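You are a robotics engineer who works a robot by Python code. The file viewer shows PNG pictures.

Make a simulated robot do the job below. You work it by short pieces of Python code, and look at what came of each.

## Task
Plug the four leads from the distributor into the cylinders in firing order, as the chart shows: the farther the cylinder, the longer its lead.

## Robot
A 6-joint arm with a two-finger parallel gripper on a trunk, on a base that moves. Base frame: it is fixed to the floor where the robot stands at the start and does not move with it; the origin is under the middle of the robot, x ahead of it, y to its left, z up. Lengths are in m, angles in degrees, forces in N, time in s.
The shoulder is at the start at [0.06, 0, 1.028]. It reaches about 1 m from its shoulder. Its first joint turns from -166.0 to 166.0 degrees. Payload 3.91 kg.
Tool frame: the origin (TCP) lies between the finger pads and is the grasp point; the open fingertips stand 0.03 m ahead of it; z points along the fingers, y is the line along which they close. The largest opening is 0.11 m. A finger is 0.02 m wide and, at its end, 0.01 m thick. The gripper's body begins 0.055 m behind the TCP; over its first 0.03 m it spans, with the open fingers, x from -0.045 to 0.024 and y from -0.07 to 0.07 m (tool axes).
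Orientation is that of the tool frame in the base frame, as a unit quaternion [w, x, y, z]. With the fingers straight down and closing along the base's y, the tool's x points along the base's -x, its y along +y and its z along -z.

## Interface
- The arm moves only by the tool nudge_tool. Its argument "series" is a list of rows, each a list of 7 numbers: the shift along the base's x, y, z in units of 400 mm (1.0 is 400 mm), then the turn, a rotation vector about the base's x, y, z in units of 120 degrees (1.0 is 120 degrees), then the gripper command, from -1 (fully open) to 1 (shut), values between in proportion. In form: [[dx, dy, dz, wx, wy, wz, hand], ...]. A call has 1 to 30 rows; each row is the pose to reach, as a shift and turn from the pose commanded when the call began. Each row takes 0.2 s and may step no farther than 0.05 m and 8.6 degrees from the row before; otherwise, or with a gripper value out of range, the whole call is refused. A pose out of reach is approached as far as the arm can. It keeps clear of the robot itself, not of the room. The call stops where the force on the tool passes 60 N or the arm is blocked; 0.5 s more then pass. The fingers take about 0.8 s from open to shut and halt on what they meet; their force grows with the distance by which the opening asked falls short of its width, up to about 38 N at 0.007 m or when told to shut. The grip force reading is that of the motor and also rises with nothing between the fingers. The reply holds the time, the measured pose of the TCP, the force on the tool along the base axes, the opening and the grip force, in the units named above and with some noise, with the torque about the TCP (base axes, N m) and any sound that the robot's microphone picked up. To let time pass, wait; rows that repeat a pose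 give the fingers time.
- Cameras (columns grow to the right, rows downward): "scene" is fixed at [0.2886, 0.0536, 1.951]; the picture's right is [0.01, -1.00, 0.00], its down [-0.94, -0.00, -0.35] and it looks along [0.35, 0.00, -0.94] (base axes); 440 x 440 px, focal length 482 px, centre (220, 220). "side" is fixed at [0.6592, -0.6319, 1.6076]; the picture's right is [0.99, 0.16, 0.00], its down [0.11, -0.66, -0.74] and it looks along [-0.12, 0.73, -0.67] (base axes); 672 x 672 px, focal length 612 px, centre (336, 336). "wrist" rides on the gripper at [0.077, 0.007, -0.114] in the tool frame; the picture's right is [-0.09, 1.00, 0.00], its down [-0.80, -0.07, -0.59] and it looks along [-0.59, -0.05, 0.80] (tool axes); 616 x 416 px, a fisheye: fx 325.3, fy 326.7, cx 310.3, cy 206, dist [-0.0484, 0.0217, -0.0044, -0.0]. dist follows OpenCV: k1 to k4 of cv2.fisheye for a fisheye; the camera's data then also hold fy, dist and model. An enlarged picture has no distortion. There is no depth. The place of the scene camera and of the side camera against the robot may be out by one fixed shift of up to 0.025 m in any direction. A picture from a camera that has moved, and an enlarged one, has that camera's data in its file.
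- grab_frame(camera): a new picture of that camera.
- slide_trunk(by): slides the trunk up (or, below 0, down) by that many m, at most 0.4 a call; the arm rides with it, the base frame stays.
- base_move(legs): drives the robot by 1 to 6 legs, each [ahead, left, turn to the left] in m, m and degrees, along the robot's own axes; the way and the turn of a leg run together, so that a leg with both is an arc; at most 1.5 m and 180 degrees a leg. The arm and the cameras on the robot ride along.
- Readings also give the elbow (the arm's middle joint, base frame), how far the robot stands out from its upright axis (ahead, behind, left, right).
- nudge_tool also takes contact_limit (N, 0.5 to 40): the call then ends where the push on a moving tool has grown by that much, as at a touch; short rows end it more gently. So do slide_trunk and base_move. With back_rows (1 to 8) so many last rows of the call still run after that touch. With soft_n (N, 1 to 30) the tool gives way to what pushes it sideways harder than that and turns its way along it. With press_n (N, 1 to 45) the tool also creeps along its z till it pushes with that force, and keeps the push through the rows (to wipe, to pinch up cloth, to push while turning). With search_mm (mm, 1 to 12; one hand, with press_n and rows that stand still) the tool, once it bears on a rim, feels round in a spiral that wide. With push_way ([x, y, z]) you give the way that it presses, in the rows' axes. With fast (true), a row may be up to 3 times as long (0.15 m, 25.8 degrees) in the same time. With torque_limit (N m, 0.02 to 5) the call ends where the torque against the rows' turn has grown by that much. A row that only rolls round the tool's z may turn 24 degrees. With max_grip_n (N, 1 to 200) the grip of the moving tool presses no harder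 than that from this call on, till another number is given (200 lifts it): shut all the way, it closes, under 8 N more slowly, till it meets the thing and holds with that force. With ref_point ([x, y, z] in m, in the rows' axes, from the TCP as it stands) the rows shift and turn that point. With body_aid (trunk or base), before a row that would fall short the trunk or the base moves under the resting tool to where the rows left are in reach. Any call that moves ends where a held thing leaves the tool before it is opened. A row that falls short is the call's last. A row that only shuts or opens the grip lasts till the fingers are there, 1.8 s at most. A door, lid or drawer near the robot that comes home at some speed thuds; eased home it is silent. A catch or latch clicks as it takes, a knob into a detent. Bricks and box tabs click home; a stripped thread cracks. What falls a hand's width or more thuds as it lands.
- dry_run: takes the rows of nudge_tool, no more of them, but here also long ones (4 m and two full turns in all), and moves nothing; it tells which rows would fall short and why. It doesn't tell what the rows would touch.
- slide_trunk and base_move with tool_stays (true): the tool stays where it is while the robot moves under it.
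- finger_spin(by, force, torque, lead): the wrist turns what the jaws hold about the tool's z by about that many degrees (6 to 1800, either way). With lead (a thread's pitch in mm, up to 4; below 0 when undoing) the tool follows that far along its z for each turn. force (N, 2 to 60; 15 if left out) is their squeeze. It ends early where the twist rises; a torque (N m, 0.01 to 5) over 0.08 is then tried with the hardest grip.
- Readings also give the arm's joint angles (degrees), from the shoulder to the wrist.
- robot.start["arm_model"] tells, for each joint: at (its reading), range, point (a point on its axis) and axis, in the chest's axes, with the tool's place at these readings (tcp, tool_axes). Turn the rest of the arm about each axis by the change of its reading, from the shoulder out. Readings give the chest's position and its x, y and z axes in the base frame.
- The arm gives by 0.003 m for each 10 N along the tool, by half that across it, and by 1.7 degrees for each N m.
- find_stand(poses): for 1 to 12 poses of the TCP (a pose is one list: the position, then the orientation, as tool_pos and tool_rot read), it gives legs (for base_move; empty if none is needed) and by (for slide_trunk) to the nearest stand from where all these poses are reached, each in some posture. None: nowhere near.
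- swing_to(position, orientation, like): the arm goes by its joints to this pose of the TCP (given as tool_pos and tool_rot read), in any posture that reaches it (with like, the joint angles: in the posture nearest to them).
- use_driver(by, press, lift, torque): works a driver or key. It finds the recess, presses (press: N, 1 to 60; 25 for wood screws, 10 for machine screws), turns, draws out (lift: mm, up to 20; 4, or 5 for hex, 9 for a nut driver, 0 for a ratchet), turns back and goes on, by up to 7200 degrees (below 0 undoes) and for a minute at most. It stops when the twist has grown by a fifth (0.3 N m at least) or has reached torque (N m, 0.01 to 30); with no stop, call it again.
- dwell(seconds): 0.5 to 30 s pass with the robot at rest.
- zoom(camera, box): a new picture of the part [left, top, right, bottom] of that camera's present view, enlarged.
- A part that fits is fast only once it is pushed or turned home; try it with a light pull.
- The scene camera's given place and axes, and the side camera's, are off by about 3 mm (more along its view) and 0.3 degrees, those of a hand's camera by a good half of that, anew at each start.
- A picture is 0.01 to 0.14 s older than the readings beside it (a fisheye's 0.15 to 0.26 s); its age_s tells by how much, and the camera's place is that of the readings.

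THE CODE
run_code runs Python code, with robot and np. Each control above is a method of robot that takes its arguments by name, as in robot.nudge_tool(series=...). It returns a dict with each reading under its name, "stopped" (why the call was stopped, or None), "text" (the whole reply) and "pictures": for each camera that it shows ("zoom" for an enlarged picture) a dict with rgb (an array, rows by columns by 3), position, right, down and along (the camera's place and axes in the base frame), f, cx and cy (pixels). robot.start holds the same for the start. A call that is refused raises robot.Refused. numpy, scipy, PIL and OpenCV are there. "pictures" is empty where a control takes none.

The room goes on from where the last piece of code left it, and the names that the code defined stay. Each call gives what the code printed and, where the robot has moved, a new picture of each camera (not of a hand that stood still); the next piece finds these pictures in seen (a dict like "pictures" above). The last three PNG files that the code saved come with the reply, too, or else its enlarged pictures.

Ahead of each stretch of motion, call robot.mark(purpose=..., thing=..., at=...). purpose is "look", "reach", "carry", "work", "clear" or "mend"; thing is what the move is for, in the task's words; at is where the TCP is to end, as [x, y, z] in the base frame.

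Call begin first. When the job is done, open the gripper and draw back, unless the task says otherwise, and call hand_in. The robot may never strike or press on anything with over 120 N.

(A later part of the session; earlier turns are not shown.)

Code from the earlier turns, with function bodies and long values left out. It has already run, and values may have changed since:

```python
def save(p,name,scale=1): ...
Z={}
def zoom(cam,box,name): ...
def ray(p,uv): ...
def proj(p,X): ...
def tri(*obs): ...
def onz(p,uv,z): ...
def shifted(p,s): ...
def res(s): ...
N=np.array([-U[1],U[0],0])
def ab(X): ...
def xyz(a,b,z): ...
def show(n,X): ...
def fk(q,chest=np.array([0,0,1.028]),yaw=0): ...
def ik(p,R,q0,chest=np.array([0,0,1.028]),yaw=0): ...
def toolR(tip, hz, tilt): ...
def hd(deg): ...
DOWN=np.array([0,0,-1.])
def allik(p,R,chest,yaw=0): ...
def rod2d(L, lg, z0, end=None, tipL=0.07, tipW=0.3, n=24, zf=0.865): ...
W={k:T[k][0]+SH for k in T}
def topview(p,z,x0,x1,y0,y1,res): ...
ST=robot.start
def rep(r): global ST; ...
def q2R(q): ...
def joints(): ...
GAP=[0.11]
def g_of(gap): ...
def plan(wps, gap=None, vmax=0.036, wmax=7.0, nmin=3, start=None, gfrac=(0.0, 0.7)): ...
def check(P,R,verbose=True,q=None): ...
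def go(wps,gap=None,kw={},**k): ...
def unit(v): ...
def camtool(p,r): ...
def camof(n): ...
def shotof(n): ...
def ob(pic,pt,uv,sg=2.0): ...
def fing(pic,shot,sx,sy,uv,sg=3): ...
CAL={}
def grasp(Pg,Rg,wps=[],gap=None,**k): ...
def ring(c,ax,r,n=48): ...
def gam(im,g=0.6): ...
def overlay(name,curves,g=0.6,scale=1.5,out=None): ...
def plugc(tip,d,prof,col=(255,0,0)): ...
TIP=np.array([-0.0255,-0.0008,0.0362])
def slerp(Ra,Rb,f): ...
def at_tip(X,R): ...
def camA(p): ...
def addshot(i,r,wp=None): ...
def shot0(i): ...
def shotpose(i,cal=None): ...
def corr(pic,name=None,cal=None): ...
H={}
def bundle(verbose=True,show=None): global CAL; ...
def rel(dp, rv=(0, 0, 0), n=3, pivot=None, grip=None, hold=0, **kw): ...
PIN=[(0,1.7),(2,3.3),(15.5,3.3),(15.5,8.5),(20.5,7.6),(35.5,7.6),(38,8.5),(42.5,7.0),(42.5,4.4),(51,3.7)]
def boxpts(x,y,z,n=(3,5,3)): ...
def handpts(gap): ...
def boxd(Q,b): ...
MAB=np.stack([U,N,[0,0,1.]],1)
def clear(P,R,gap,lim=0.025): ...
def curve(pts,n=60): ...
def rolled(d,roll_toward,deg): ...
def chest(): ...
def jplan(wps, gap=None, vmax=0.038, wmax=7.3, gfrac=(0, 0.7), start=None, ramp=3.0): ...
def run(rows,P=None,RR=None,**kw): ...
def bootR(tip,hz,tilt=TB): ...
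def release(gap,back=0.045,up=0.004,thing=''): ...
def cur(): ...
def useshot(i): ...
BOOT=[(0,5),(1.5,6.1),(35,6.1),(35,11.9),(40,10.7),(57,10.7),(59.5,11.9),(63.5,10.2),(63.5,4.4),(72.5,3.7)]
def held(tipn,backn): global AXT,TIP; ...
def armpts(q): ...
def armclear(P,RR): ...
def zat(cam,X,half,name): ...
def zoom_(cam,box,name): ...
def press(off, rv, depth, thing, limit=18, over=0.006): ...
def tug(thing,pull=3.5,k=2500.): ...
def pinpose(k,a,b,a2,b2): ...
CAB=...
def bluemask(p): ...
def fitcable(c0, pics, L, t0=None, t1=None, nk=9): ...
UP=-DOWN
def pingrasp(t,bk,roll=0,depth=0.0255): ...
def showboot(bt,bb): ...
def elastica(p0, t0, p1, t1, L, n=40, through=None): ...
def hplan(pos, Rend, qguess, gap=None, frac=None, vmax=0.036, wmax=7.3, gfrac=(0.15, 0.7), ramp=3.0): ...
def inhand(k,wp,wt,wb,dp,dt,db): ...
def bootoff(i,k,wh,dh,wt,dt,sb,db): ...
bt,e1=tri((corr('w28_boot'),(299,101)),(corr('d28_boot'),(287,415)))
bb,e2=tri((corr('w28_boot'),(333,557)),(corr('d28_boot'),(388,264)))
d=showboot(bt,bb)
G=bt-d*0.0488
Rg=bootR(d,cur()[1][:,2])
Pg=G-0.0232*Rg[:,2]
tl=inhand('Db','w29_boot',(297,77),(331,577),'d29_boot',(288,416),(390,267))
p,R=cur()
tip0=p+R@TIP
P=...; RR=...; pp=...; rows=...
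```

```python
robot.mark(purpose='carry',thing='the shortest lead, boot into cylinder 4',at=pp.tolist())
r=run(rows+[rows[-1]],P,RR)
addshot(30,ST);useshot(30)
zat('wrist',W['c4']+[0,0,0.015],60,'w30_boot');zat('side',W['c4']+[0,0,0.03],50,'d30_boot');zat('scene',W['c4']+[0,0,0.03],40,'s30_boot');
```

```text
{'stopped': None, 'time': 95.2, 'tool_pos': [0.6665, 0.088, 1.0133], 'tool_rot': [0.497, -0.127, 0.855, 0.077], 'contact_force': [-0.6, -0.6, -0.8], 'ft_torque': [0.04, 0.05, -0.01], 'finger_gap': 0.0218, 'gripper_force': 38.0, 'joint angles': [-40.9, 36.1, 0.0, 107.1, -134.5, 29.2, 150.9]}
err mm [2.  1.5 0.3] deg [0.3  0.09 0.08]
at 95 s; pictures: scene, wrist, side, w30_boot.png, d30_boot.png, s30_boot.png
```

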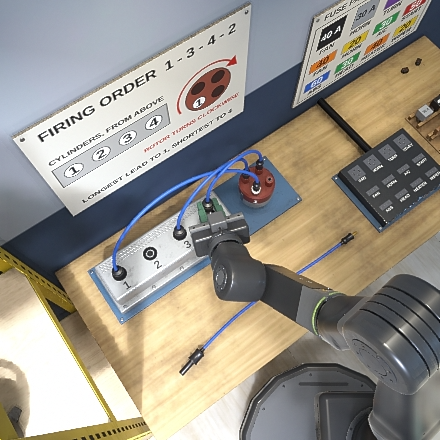

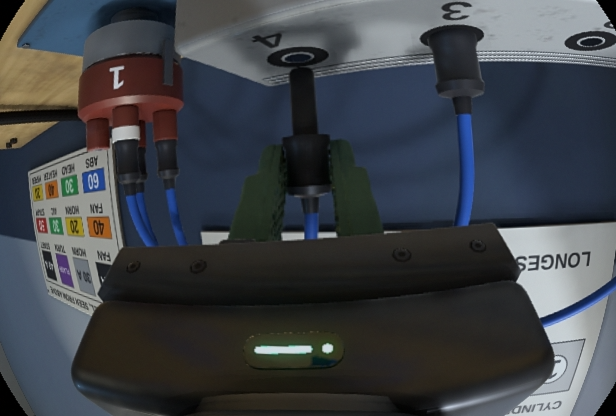

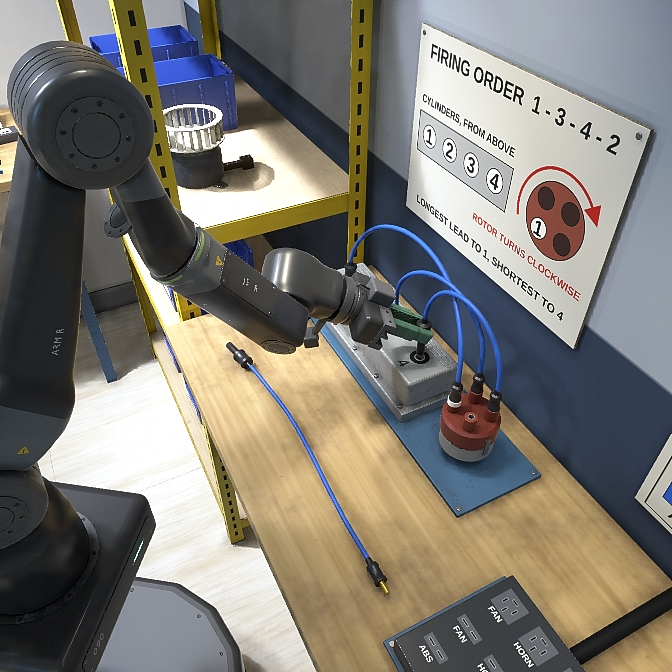

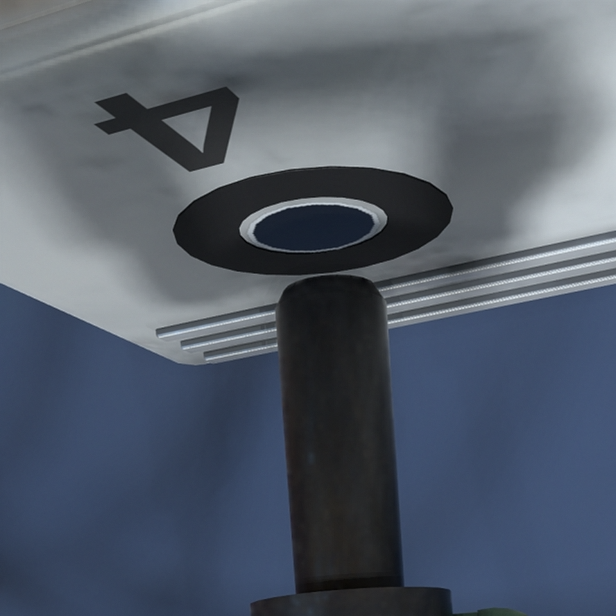

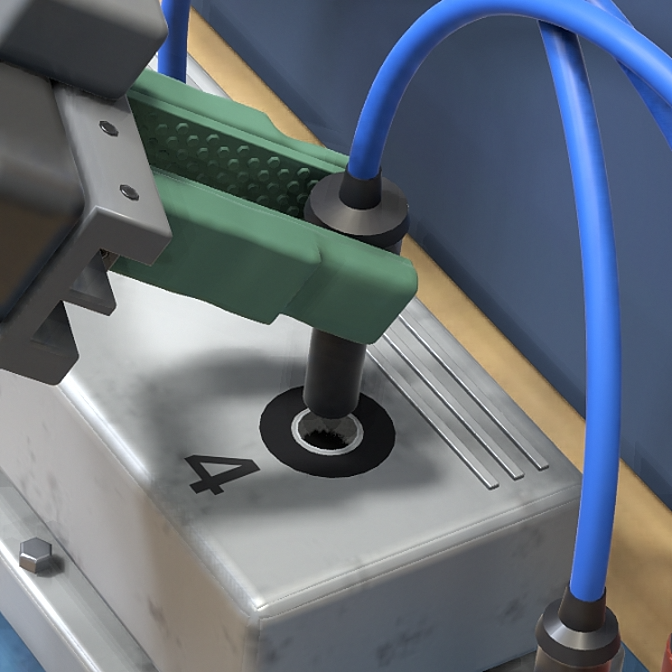

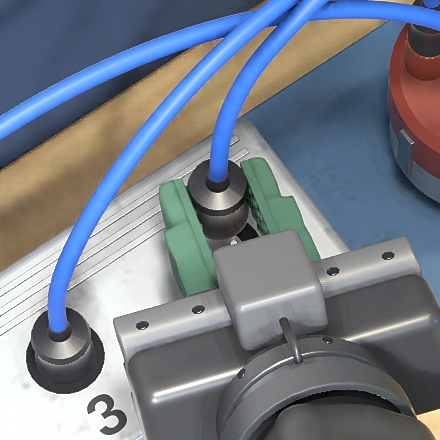

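```python
off,ax=bootoff(30,'c4',(313,224),(327.5,432),(331,292),(330,401),(218,176),(364,167))
assert np.hypot(*off[:2])<0.003
r=press(off,np.cross(ax,DOWN)*0.7,0.035,'press the shortest lead\'s boot home in cylinder 4')
if 'snap' in r['text']:
    r=tug('light pull on the boot in cylinder 4')
addshot(31,ST);useshot(31)
zat('wrist',W['c4']+[0,0,0.01],60,'w31_boot');
```

```text
[0.6847 0.0928 0.9447] [0.6844 0.0926 0.944 ] [0.0011, 0.0011] 
 [0.6843 0.0945 0.9526] [0.6848 0.0943 0.9527] [0.0007, 0.0007] 
 [0.6848 0.0931 1.0244] [0.0006, 0.0006] off [ 0.0003 -0.0016 -0.0079] axis [-0.0065  0.0194 -0.9998] [-0.0016  0.0054 -1.    ]
{'stopped': None, 'time': 97.6, 'tool_pos': [0.6639, 0.0861, 0.9696], 'tool_rot': [0.503, -0.128, 0.852, 0.073], 'contact_force': [0.2, 0.2, 17.2], 'ft_torque': [0.06, -0.22, -0.05], 'finger_gap': 0.0218, 'gripper_force': 38.5, 'joint angles': [-40.2, 41.5, 0.0, 107.5, -141.9, 34.0, 158.5]}
heard: snap
went [-0.0011 -0.0017 -0.0441] wanted [ 0.0002 -0.0011 -0.0429]
{'stopped': None, 'time': 98.5, 'tool_pos': [0.6644, 0.0864, 0.9699], 'tool_rot': [0.496, -0.13, 0.855, 0.073], 'contact_force': [0.9, -0.9, -3.9], 'ft_torque': [0.04, -0.12, -0.03], 'finger_gap': 0.0218, 'gripper_force': 38.1, 'joint angles': [-40.3, 41.0, 0.0, 107.5, -140.8, 33.1, 157.4]}
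mean force: [0.38, -0.12, -2.84]
at 99 s; pictures: scene, wrist, side, w31_boot.png
```

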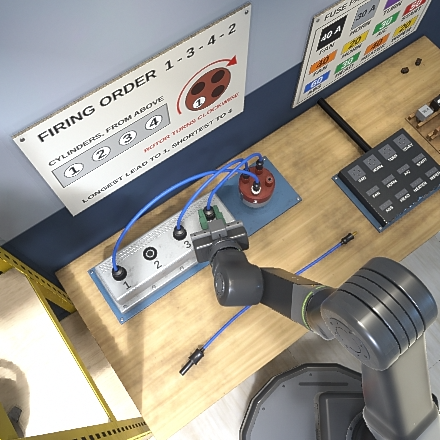

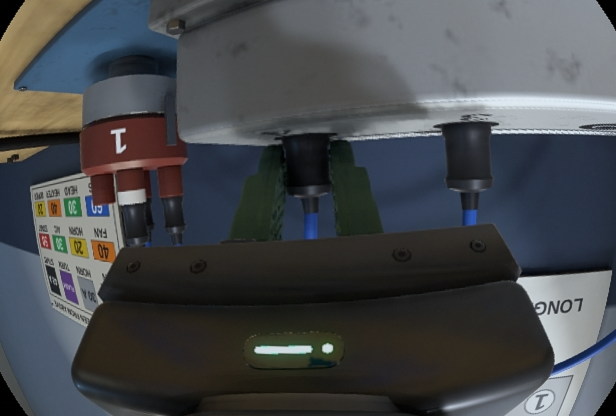

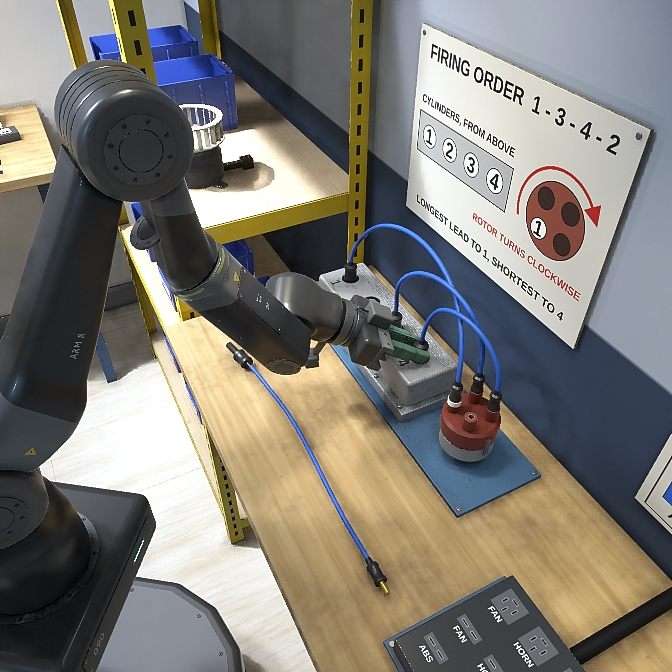

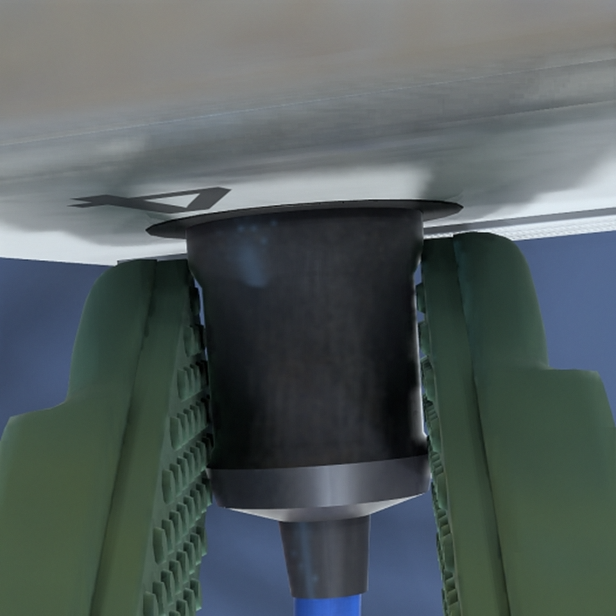

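```python
r=release(0.036,back=0.042,up=0.004,thing='the shortest lead, seated in cylinder 4')
zoom_('scene',[315,205,385,275],'s32_pin');zoom_('side',[330,530,430,630],'d32_pin');
```

```text
{'stopped': None, 'time': 100.2, 'tool_pos': [0.6294, 0.0739, 0.997], 'tool_rot': [0.496, -0.129, 0.856, 0.072], 'contact_force': [-0.1, -0.3, 0.3], 'ft_torque': [0.0, 0.03, -0.02], 'finger_gap': 0.0358, 'gripper_force': 0.1, 'joint angles': [-42.8, 35.3, 0.0, 112.8, -136.6, 33.5, 154.9]}
at 100 s; pictures: scene, wrist, side, s32_pin.png, d32_pin.png
```

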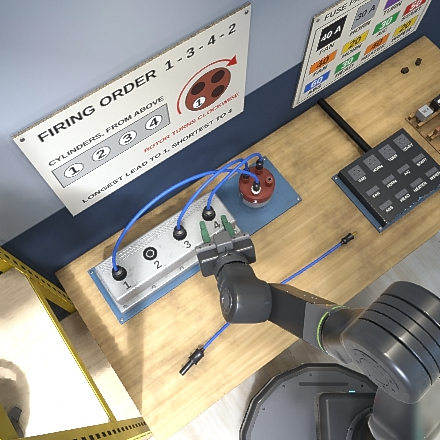

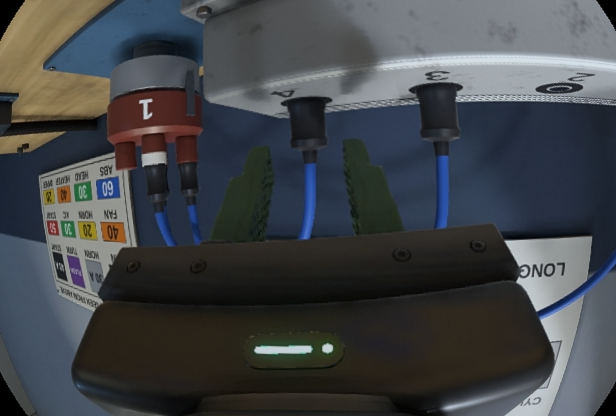

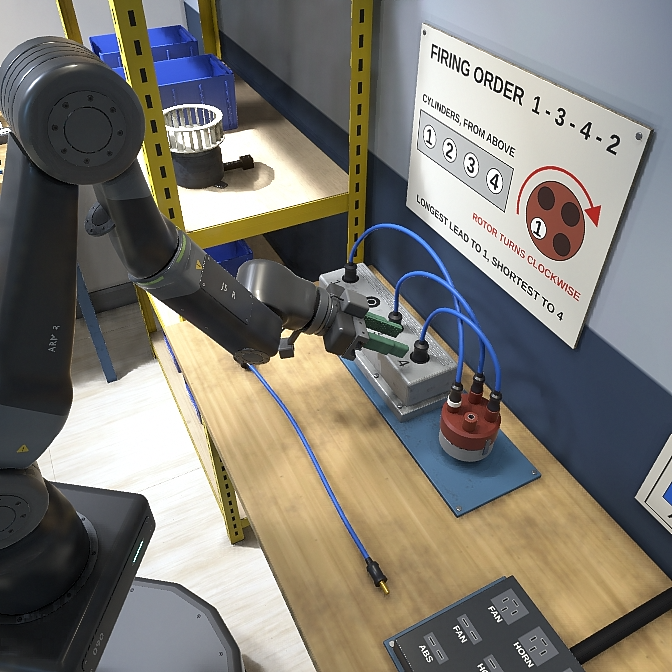

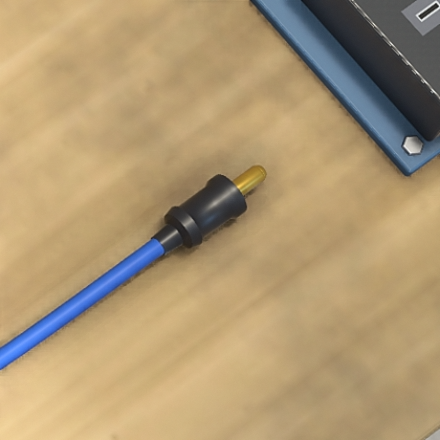

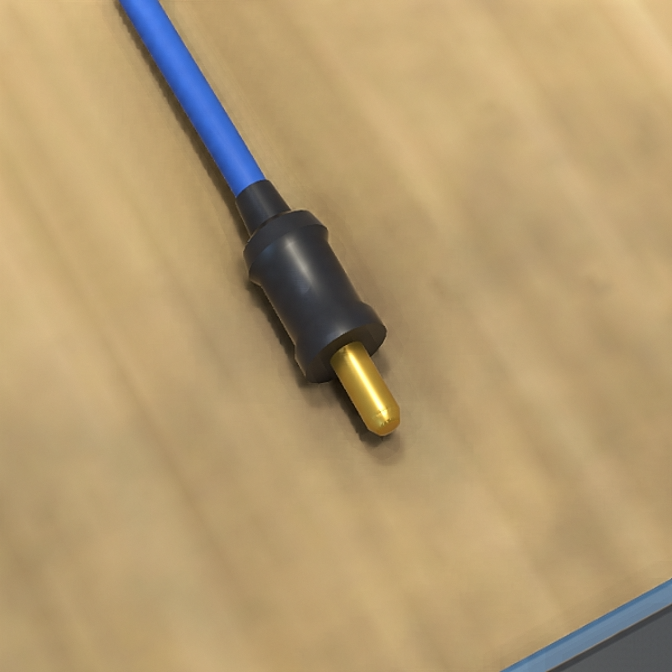

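```python
t,e1=tri((corr('s32_pin'),(264,171)),(corr('d32_pin'),(386,429)));bk,e2=tri((corr('s32_pin'),(158,245)),(corr('d32_pin'),(253,192)));print(t,bk,e1,e2,np.linalg.norm(t-bk))
CAB['D']=elastica(W['t4']+[0,0,0.036],UP,W['c4']+[0,0,0.037],DOWN,0.261,n=20);CAB['D']-=0.01*N*np.sin(np.linspace(0,np.pi,60))[:,None]
CAB['boot4']=np.array([W['c4']+[0,0,z]+0.0085*hd(a) for z in np.linspace(0,0.03,7) for a in range(0,360,45)])
Pg,Rg=pingrasp(t,bk);Ppre=Pg-0.05*Rg[:,2];show('pre',Ppre)
rows,P,RR=hplan([xyz(0.37,0.485,1.0),Ppre-0.03*Rg[:,2]+xyz(-0.03,0.01,0),Ppre],Rg,[-25,33,105,-30,42,110],0.036,frac=[0.3,0.92,1])
check(P,RR);clear(P,RR,0.036,lim=0.05);armclear(P,RR);print(np.round(P@MAB,3)[::2])
```

```text
[ 0.6706 -0.2593  0.8678] [ 0.6409 -0.2167  0.8679] [0.0, 0.0] [0.0001, 0.0001] 0.051950125810406124
pre xyz [ 0.6394 -0.2145  0.9396] ab [0.5482 0.3929 0.9396]
[[-43, 35, 114, -133, 35, 154, 0], [-45, 34, 115, -126, 37, 152, 0], [-46, 33, 117, -116, 39, 149, 0], [-47, 32, 118, -107, 41, 146, 0], [-48, 31, 119, -97, 42, 143, 0], [-48, 30, 118, -88, 43, 140, 0], [-48, 29, 117, -79, 44, 136, 0], [-47, 29, 116, -70, 45, 132, 0], [-45, 28, 115, -62, 46, 127, 0], [-43, 28, 113, -54, 46, 123, 0], [-39, 28, 111, -47, 46, 118, 0], [-35, 29, 109, -39, 46, 113, 0], [-30, 30, 108, -34, 44, 108, 0], [-26, 32, 107, -31, 42, 105, 0], [-25, 33, 107, -31, 41, 103, 0]] [-25, 33, 107, -31, 41, 103, 0] max step [ 5.  2.  2. 10.  2.  5.]
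clear: {'tip-table': (48, 14), 'tip-head': (30, 0), 'tip-boot3': (46, 0), 'tip-D': (28, 0), 'tip-boot4': (25, 0), 'finger-head': (40, 0), 'finger-C': (50, 0), 'finger-boot3': (49, 0), 'finger-C2': (47, 0), 'finger-D': (46, 0), 'finger-boot4': (47, 0)} rows 15
arm: {}
[[0.314 0.547 0.997]
 [0.34  0.516 0.999]
 [0.373 0.482 1.   ]
 [0.405 0.456 0.998]
 [0.437 0.435 0.994]
 [0.473 0.417 0.984]
 [0.522 0.399 0.959]
 [0.548 0.393 0.94 ]]
at 100 s; pictures: none, as the robot has not moved
```

```python
robot.mark(purpose='reach',thing='the second-longest lead (cylinder 2), distributor end',at=Pg.tolist())
r=run(rows+[rows[-1]],P,RR)
addshot(33,ST);useshot(33)
zat('wrist',0.5*(t+bk),60,'w33_pin');zat('side',0.5*(t+bk),50,'d33_pin')
overlay('w33_pin',plugc(t,unit(t-bk),PIN),g=0.7);
```

```text
{'stopped': None, 'time': 104.1, 'tool_pos': [0.6391, -0.2118, 0.9392], 'tool_rot': [0.154, 0.453, 0.874, -0.082], 'contact_force': [0.0, 0.1, -0.1], 'ft_torque': [0.01, -0.01, 0.0], 'finger_gap': 0.0358, 'gripper_force': 0.0, 'joint angles': [-25.1, 32.6, 0.0, 106.9, -30.8, 41.2, 103.4]}
err mm [-0.3  2.7 -0.4] deg [-0.34  0.03  0.28]
at 104 s; pictures: scene, wrist, side, w33_pin.png, d33_pin.png, w33_pin_o.png
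```

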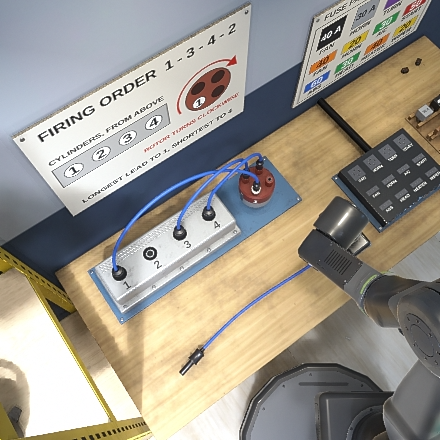

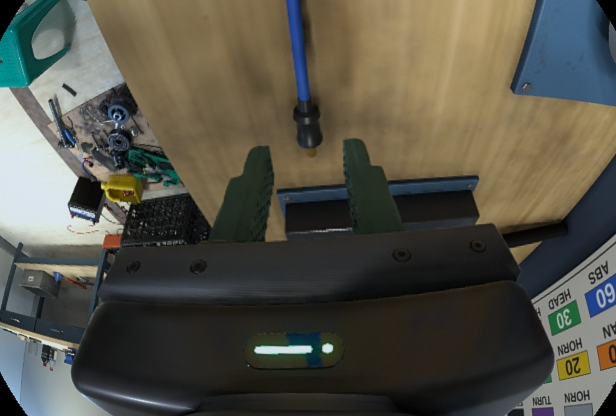

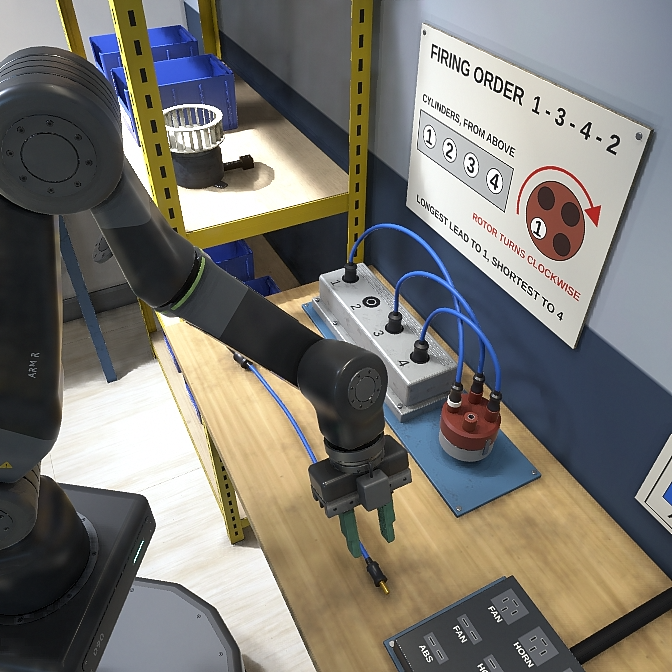

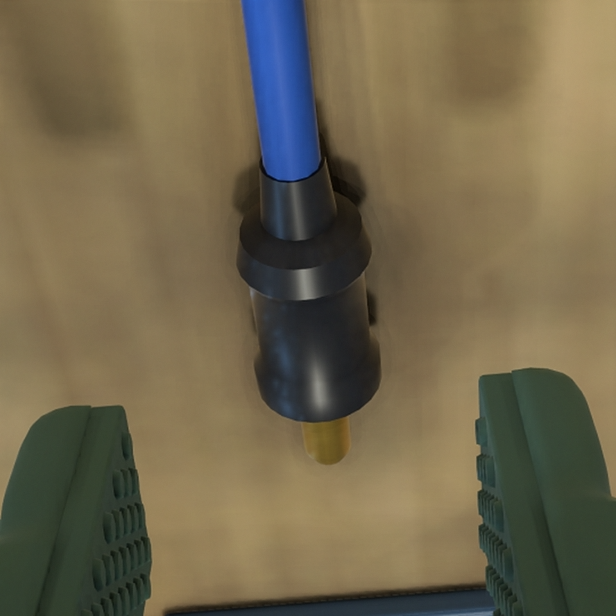

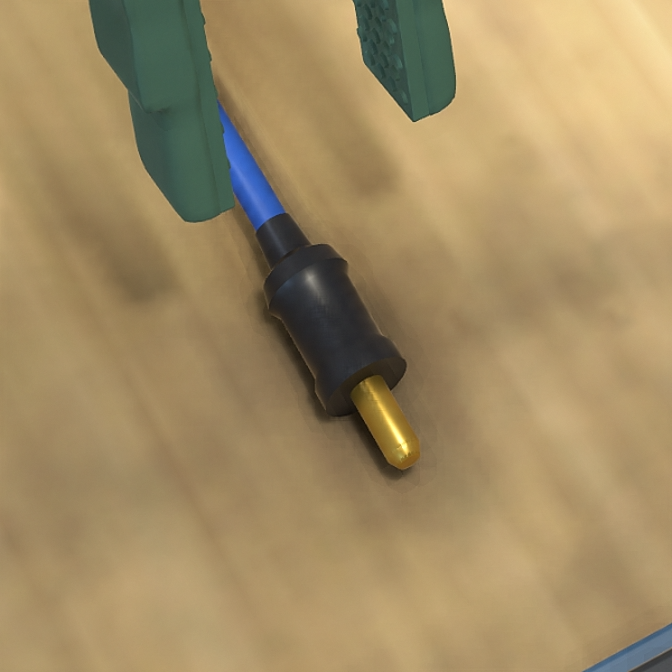

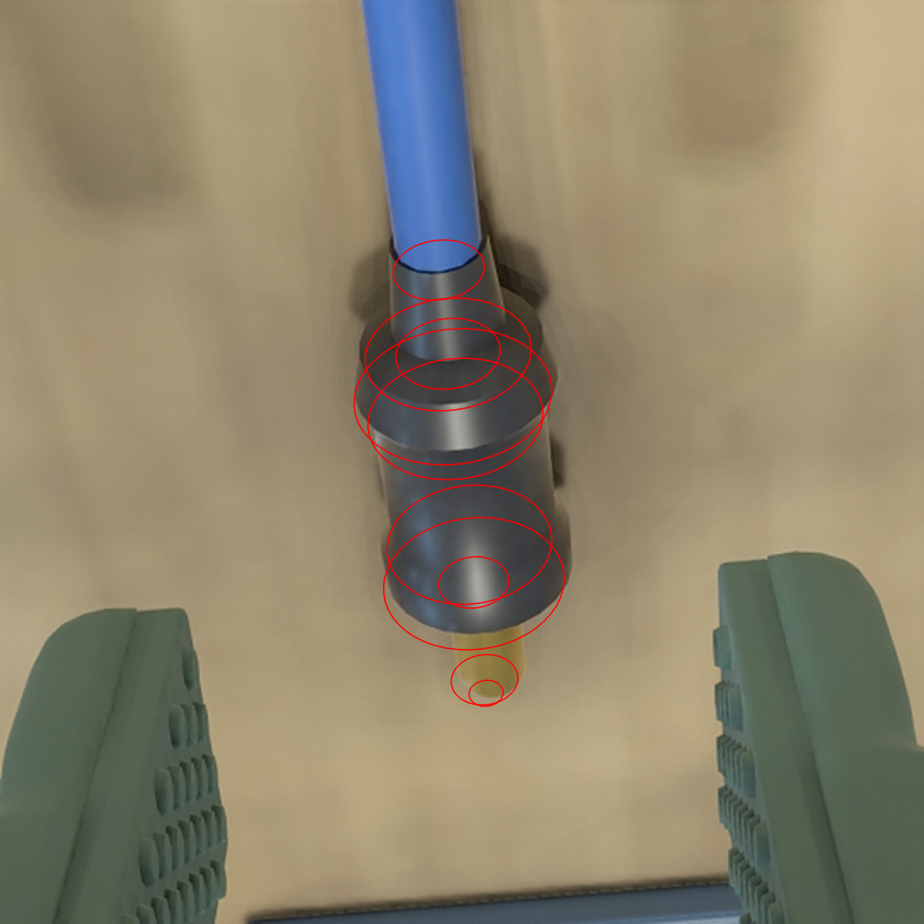

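```python
t,e1=tri((corr('w33_pin'),(327,451)),(corr('d33_pin'),(406,462)));bk,e2=tri((corr('w33_pin'),(293,161)),(corr('d33_pin'),(273,225)));print(t,bk,e1,e2,np.linalg.norm(t-bk))
Pg,Rg=pingrasp(t,bk);Pg[2]+=0.0004;print(Pg,Rg[:,2])
r=grasp(Pg,Rg)
addshot(34,ST);useshot(34)
zoom_('wrist',[250,110,370,230],'w34_pin');zat('side',t*0.7+bk*0.3,50,'d34_pin');
```

```text
[ 0.6706 -0.2585  0.8662] [ 0.6407 -0.216   0.8666] [0.0, 0.0] [0.0, 0.0] 0.05198457136547307
[ 0.649  -0.2278  0.893 ] [ 0.1929 -0.274  -0.9422]
{'stopped': None, 'time': 106.2, 'tool_pos': [0.649, -0.2286, 0.8934], 'tool_rot': [0.152, 0.453, 0.875, -0.078], 'contact_force': [1.3, 0.4, -0.6], 'ft_torque': [-0.01, -0.01, -0.01], 'finger_gap': 0.0148, 'gripper_force': 38.4, 'joint angles': [-21.8, 38.7, 0.0, 108.0, -35.9, 33.7, 106.9]}
err mm [-0.  -0.8  0.4]
at 106 s; pictures: scene, wrist, side, w34_pin.png, d34_pin.png
```

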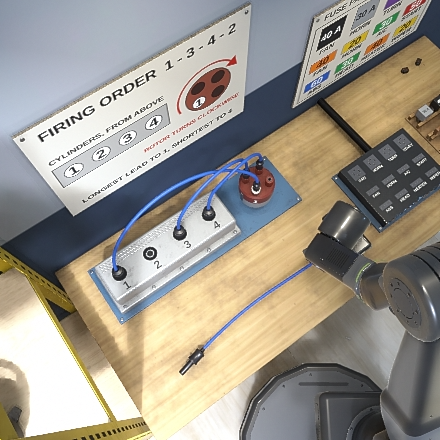

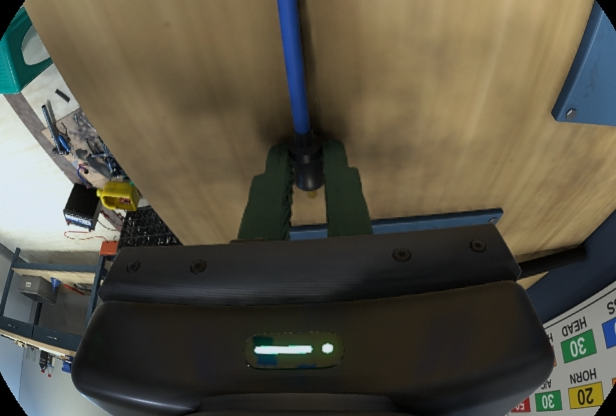

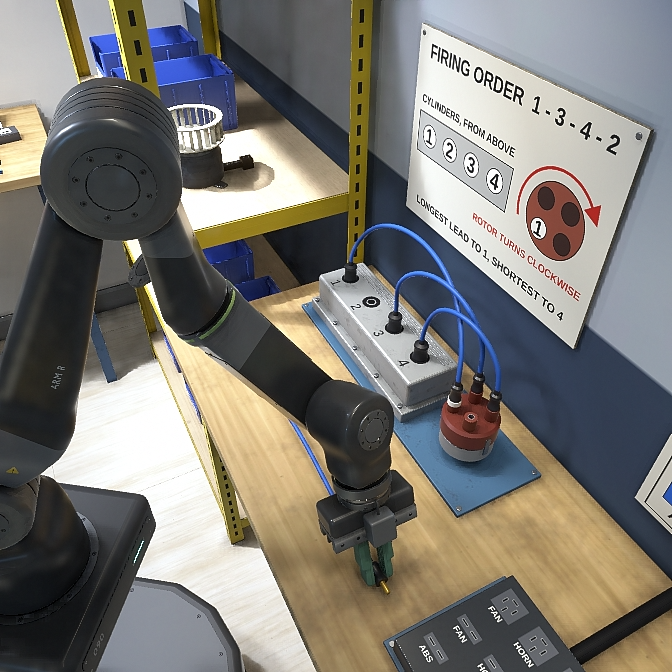

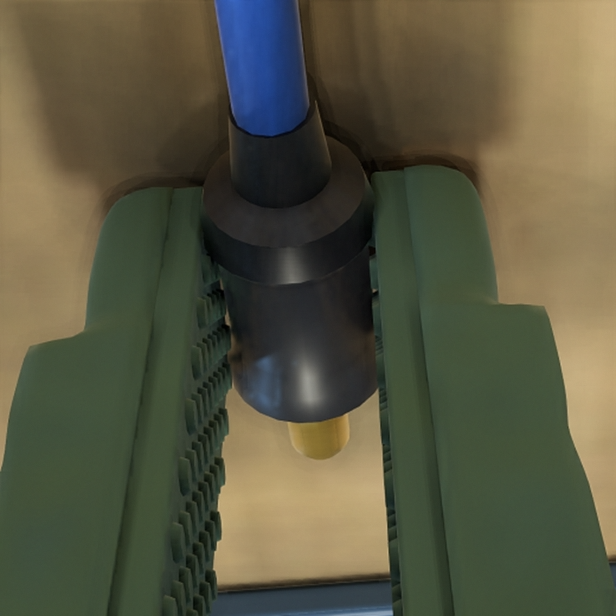

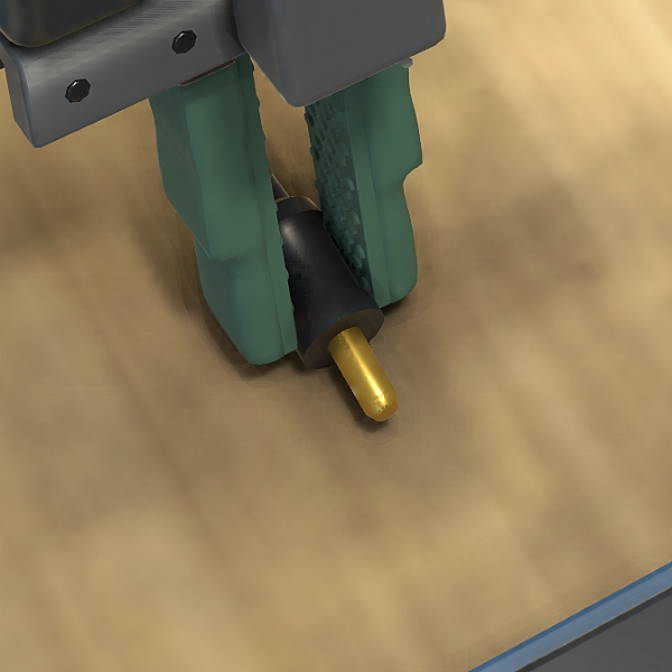

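```python
H['tipB']=H['tipD'].copy()
ob('w34_pin',('held',34,'tipB'),(320,440),3);ob('d34_pin',('held',34,'tipB'),(383,414),2.5)
fing('d34_pin',34,-1,-1,(297,350),3);fing('d34_pin',34,-1,1,(381,307),3)
bundle(verbose=False)
p,R=cur();o_,dr=ray(corr('w34_pin'),(272,106));tw=p+R@H['tipB'];ls=np.linspace(0.12,0.16,4001)
l=ls[np.argmin(np.abs(np.linalg.norm(o_+np.outer(ls,dr)-tw,axis=1)-0.0518))];H['backB']=R.T@(o_+l*dr-p);print(H['tipB'],H['backB'],H['tipD'],H['backD'])
tl=held('tipB','backB');print(tl)
Ri=toolR(DOWN,hd(92),tl)
tip0=p+R@TIP;GAP[0]=0
wps=[at_tip(tip0+xyz(-0.005,0.004,0.04),slerp(R,Ri,0.12)),at_tip(xyz(0.565,0.47,0.955),slerp(R,Ri,0.55)),at_tip(W['t2']+xyz(0.028,-0.024,0.017),slerp(R,Ri,0.95)),at_tip(W['t2']+[0,0,0.008],Ri)]
rows,P,RR=plan(wps,wmax=5.5,vmax=0.025);check(P,RR);clear(P,RR,0.015,lim=0.04);armclear(P,RR)
print(np.array([ab(a+b@TIP) for a,b in zip(P,RR)]))
pp,_=at_tip(W['t2']-[0,0,0.015],Ri);clear([pp],[Ri],0.025,lim=0.03)
```

```text
[-0.0263  0.      0.0365] [ 0.0223 -0.0001  0.0188] [-0.0271 -0.0001  0.0364] [0.0218 0.     0.0192]
20.081775508365215
[[-22, 37, 107, -32, 35, 103, 0], [-19, 33, 101, -13, 42, 87, 0], [-15, 31, 95, 2, 49, 75, 0], [-11, 32, 88, 15, 57, 68, 0], [-8, 34, 82, 25, 64, 65, 0], [-5, 37, 77, 35, 70, 64, 0], [-3, 40, 73, 45, 75, 64, 0], [-2, 43, 69, 54, 79, 65, 0], [-1, 46, 68, 64, 81, 66, 0], [-3, 48, 68, 71, 80, 66, 0]] [-4, 49, 68, 73, 80, 65, 0] max step [ 2.  2.  3. 10.  4.  9.]
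clear: {'tip-table': (11, 0), 'tip-towers': (26, 19), 'tip-A': (23, 19), 'tip-plug1': (21, 19), 'tip-plug4': (15, 19), 'tip-D': (16, 19), 'finger-table': (31, 0), 'finger-towers': (34, 19), 'finger-plug4': (33, 19), 'finger-D': (33, 19)} rows 20
arm: {}
[[0.6022 0.3929 0.8755]
 [0.6007 0.3939 0.8903]
 [0.5981 0.3965 0.9071]
 [0.5953 0.4007 0.9166]
 [0.5919 0.4076 0.9246]
 [0.5881 0.4166 0.9314]
 [0.5839 0.4272 0.9373]
 [0.5792 0.4389 0.9426]
 [0.574  0.4511 0.9475]
 [0.5684 0.4632 0.9522]
 [0.5625 0.4749 0.9571]
 [0.5568 0.4876 0.9625]
 [0.5509 0.5011 0.9682]
 [0.5444 0.5153 0.9739]
 [0.5367 0.5298 0.9792]
 [0.5274 0.5443 0.9837]
 [0.5159 0.5586 0.9871]
 [0.5013 0.5728 0.9874]
 [0.4877 0.5843 0.9823]
 [0.4805 0.5902 0.9794]]
clear: {'tip-dist': (23, 0), 'tip-towers': (3, 0), 'tip-A': (26, 0), 'tip-plug1': (17, 0), 'tip-plug4': (9, 0), 'tip-D': (19, 0), 'finger-dist': (30, 0), 'finger-towers': (16, 0), 'finger-plug4': (27, 0)} rows 1
at 106 s; pictures: none, as the robot has not moved
```

```python
robot.mark(purpose='carry',thing='the second-longest lead into the last tower (cylinder 2)',at=pp.tolist())
r=run(rows+[rows[-1]],P,RR)
addshot(35,ST);useshot(35)
zoom_('wrist',[235,110,385,260],'w35_pin');zoom_('scene',[225,135,305,215],'s35_pin');
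```

```text
{'stopped': None, 'time': 110.9, 'tool_pos': [0.7607, -0.0684, 1.0151], 'tool_rot': [-0.413, 0.572, 0.588, 0.396], 'contact_force': [-0.3, 0.7, -1.1], 'ft_torque': [-0.04, -0.04, -0.03], 'finger_gap': 0.0147, 'gripper_force': 38.1, 'joint angles': [-3.9, 48.9, 0.0, 67.4, 72.5, 79.6, 65.9]}
err mm [ 0.1  1.  -1.6] deg [-0.14  0.38 -0.15]
at 111 s; pictures: scene, wrist, side, w35_pin.png, s35_pin.png
```

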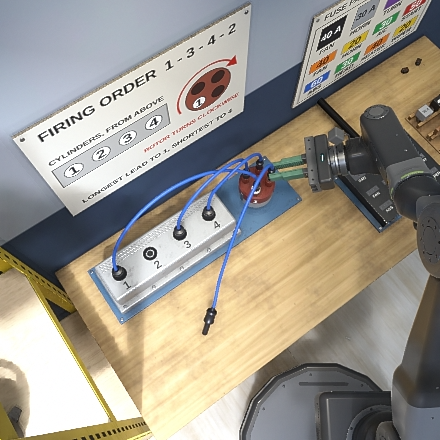

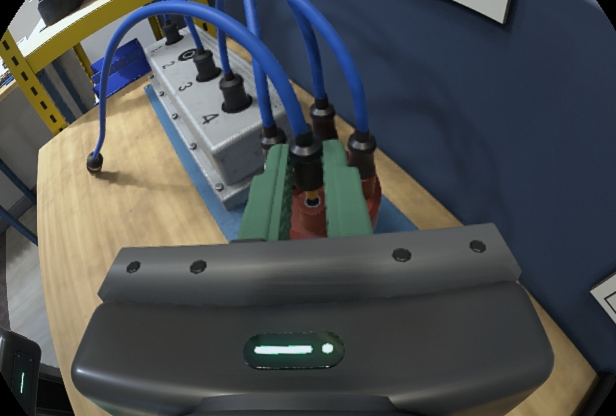

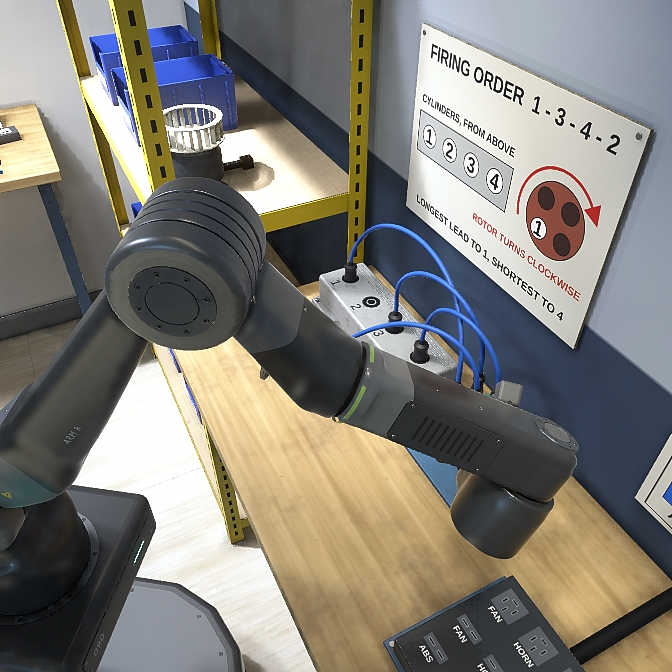

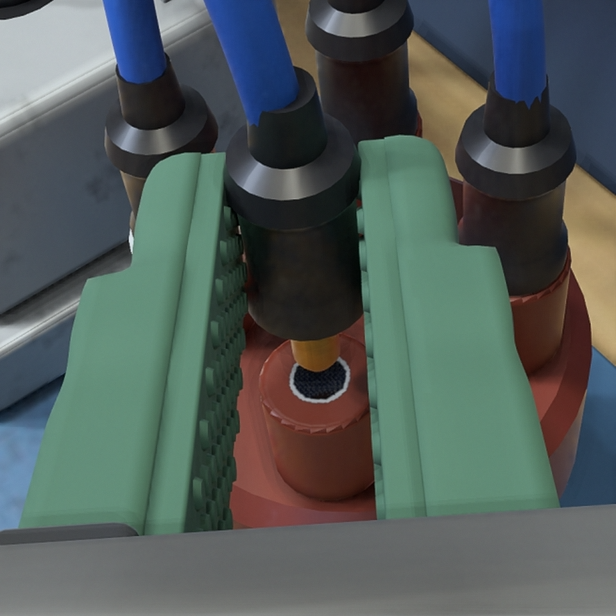

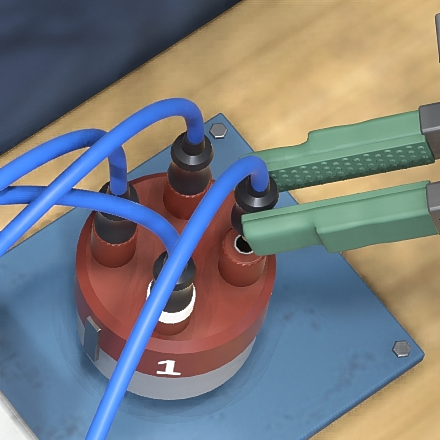

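```python
ob('w35_pin','t2',(319.5,380),1)
ob('w35_pin',('held',35,'tipB'),(317.5,357),2.5);ob('w35_pin',('held',35,'backB'),(281,88),3);ob('w34_pin',('held',34,'backB'),(272,106),3)
ob('s35_pin',('held',35,'backB'),(259,183),2.5)
fing('s35_pin',35,1,-1,(241,215),2.5)
bundle(verbose=False);print(CAL[('n',35)],H['tipB'],H['backB'],np.linalg.norm(H['tipB']-H['backB']))
p,R=cur();tipw=p+R@H['tipB'];off=W['t2']-tipw;ax=unit(R@(H['tipB']-H['backB']));print(off,ax)
assert np.hypot(*off[:2])<0.003 and off[2]<-0.002
held('tipB','backB')
r=press(off,np.cross(ax,DOWN)*0.4,0.0155,'press the second-longest lead home in its tower',over=0.0062)
if 'snap' in r['text']:
    r=tug('light pull on the second-longest lead in its tower',pull=2.5)
addshot(36,ST);useshot(36)
zoom_('wrist',[265,125,365,225],'w36_pin');zoom_('scene',[170,280,250,360],'s36_boot');zoom_('wrist',[45,105,145,205],'w36_boot');
```

```text
[ 0.0005 -0.0003 -0.0002  0.     -0.0002 -0.    ] [-0.0265  0.      0.0363] [ 0.0221 -0.0002  0.0193] 0.0514647845745101
[-0.0001 -0.0002 -0.0063] [-0.0023 -0.0145 -0.9999]
{'stopped': None, 'time': 113.0, 'tool_pos': [0.7613, -0.0685, 0.9923], 'tool_rot': [-0.42, 0.565, 0.585, 0.403], 'contact_force': [0.6, 2.9, 14.5], 'ft_torque': [0.38, 0.04, 0.03], 'finger_gap': 0.0147, 'gripper_force': 38.1, 'joint angles': [-3.5, 51.7, 0.0, 67.7, 74.1, 79.7, 62.4]}
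heard: snap
went [ 0.0006  0.0004 -0.0228] wanted [-0.0002 -0.0004 -0.0219]
{'stopped': None, 'time': 114.1, 'tool_pos': [0.7613, -0.0681, 0.9928], 'tool_rot': [-0.416, 0.569, 0.587, 0.398], 'contact_force': [0.1, 2.0, -4.4], 'ft_torque': [0.07, -0.04, 0.02], 'finger_gap': 0.0147, 'gripper_force': 38.3, 'joint angles': [-3.7, 51.1, 0.0, 67.9, 73.4, 79.3, 63.0]}
mean force: [-0.43, 2.05, -3.32]
at 114 s; pictures: scene, wrist, side, w36_pin.png, s36_boot.png, w36_boot.png
```

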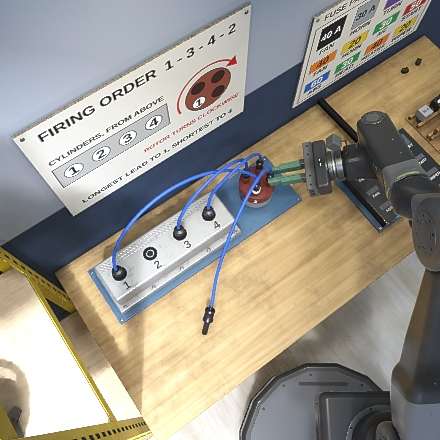

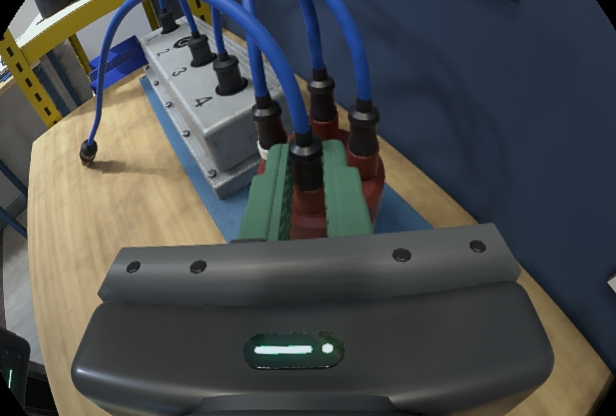

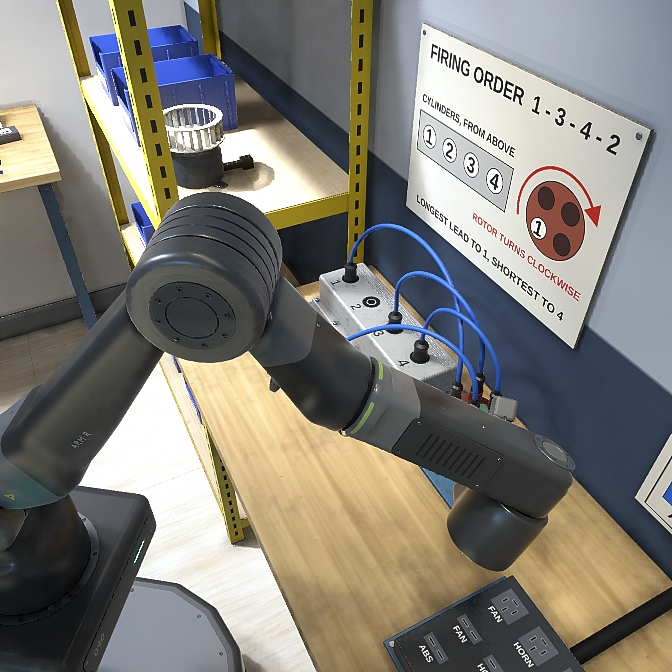

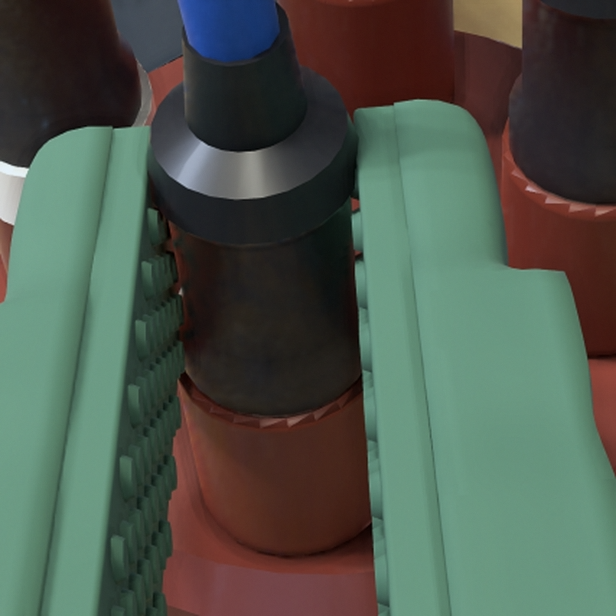

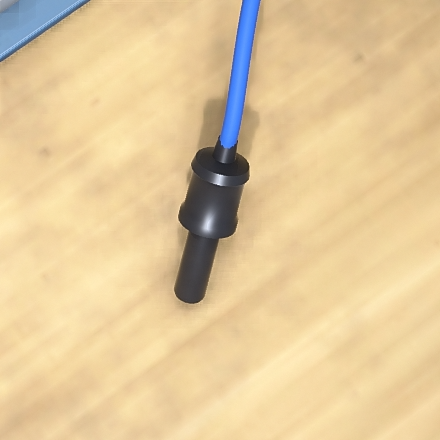

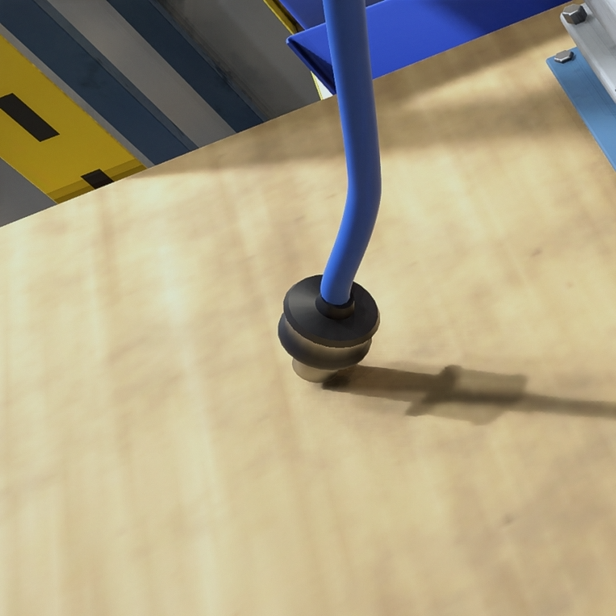

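```python
bt,e1=tri((corr('s36_boot'),(189,294)),(corr('w36_boot'),(314,363)));bb,e2=tri((corr('s36_boot'),(229,140)),(corr('w36_boot'),(336,292)));d=showboot(bt,bb);print(e1,e2)
r=release(0.025,back=0.04,up=0.004,thing='the second-longest lead, seated in its tower')
addshot(37,ST);useshot(37)
CAB['B']=elastica(W['t2']+[0,0,0.036],UP,bb,d,0.402,n=20)
CAB['plug2']=np.array([W['t2']+[0,0,z]+0.005*hd(a) for z in np.linspace(0,0.03,7) for a in range(0,360,45)])
Z['w37_all']=robot.grab_frame(camera='wrist')['pictures']['wrist']
overlay('w37_all',[(CAB['B'],(255,0,0))]+plugc(bt,d,BOOT),g=1)
G=bt-d*0.049
for rl in (0,8,15):
    Rg=bootR(d,rolled(d,hd(70),rl));Pg=G-0.0232*Rg[:,2]
    print(rl,Rg[:,2],np.round(ik(Pg,Rg,np.array([-55,30,110,-20,30,100.]),chest())[0]));clear([Pg],[Rg],0.044,lim=0.03)
```

```text
tip xyz [0.433  0.1013 0.8655] ab [0.1713 0.4104 0.8655]
back xyz [0.4871 0.085  0.91  ] ab [0.2161 0.4447 0.91  ]
len 0.07189617730195873 pitch -38.23953787682341 heading 163.21687599520047
[0.0007, 0.0007] [0.0007, 0.0007]
{'stopped': None, 'time': 117.0, 'tool_pos': [0.7628, -0.1073, 1.014], 'tool_rot': [-0.415, 0.569, 0.588, 0.398], 'contact_force': [-0.9, 0.1, -0.4], 'ft_torque': [0.01, 0.02, 0.03], 'finger_gap': 0.0252, 'gripper_force': 0.0, 'joint angles': [0.0, 49.5, 0.0, 67.3, 71.4, 82.9, 64.1]}
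0 [ 0.1372 -0.0414 -0.9897] [-66.  36.  99. -12.  44.  92.]
clear: {'tip-table': (28, 0), 'tip-B': (21, 0), 'finger-B': (21, 0)} rows 1
8 [ 0.167   0.0755 -0.9831] [-66.  34. 104. -12.  35.  88.]
clear: {'tip-table': (24, 0), 'tip-B': (21, 0), 'finger-B': (21, 0)} rows 1
15 [ 0.1844  0.1785 -0.9665] [-65.  33. 107. -12.  26.  83.]
clear: {'tip-table': (21, 0), 'tip-B': (21, 0), 'finger-B': (21, 0)} rows 1
at 117 s; pictures: scene, wrist, side, w37_all_o.png
```

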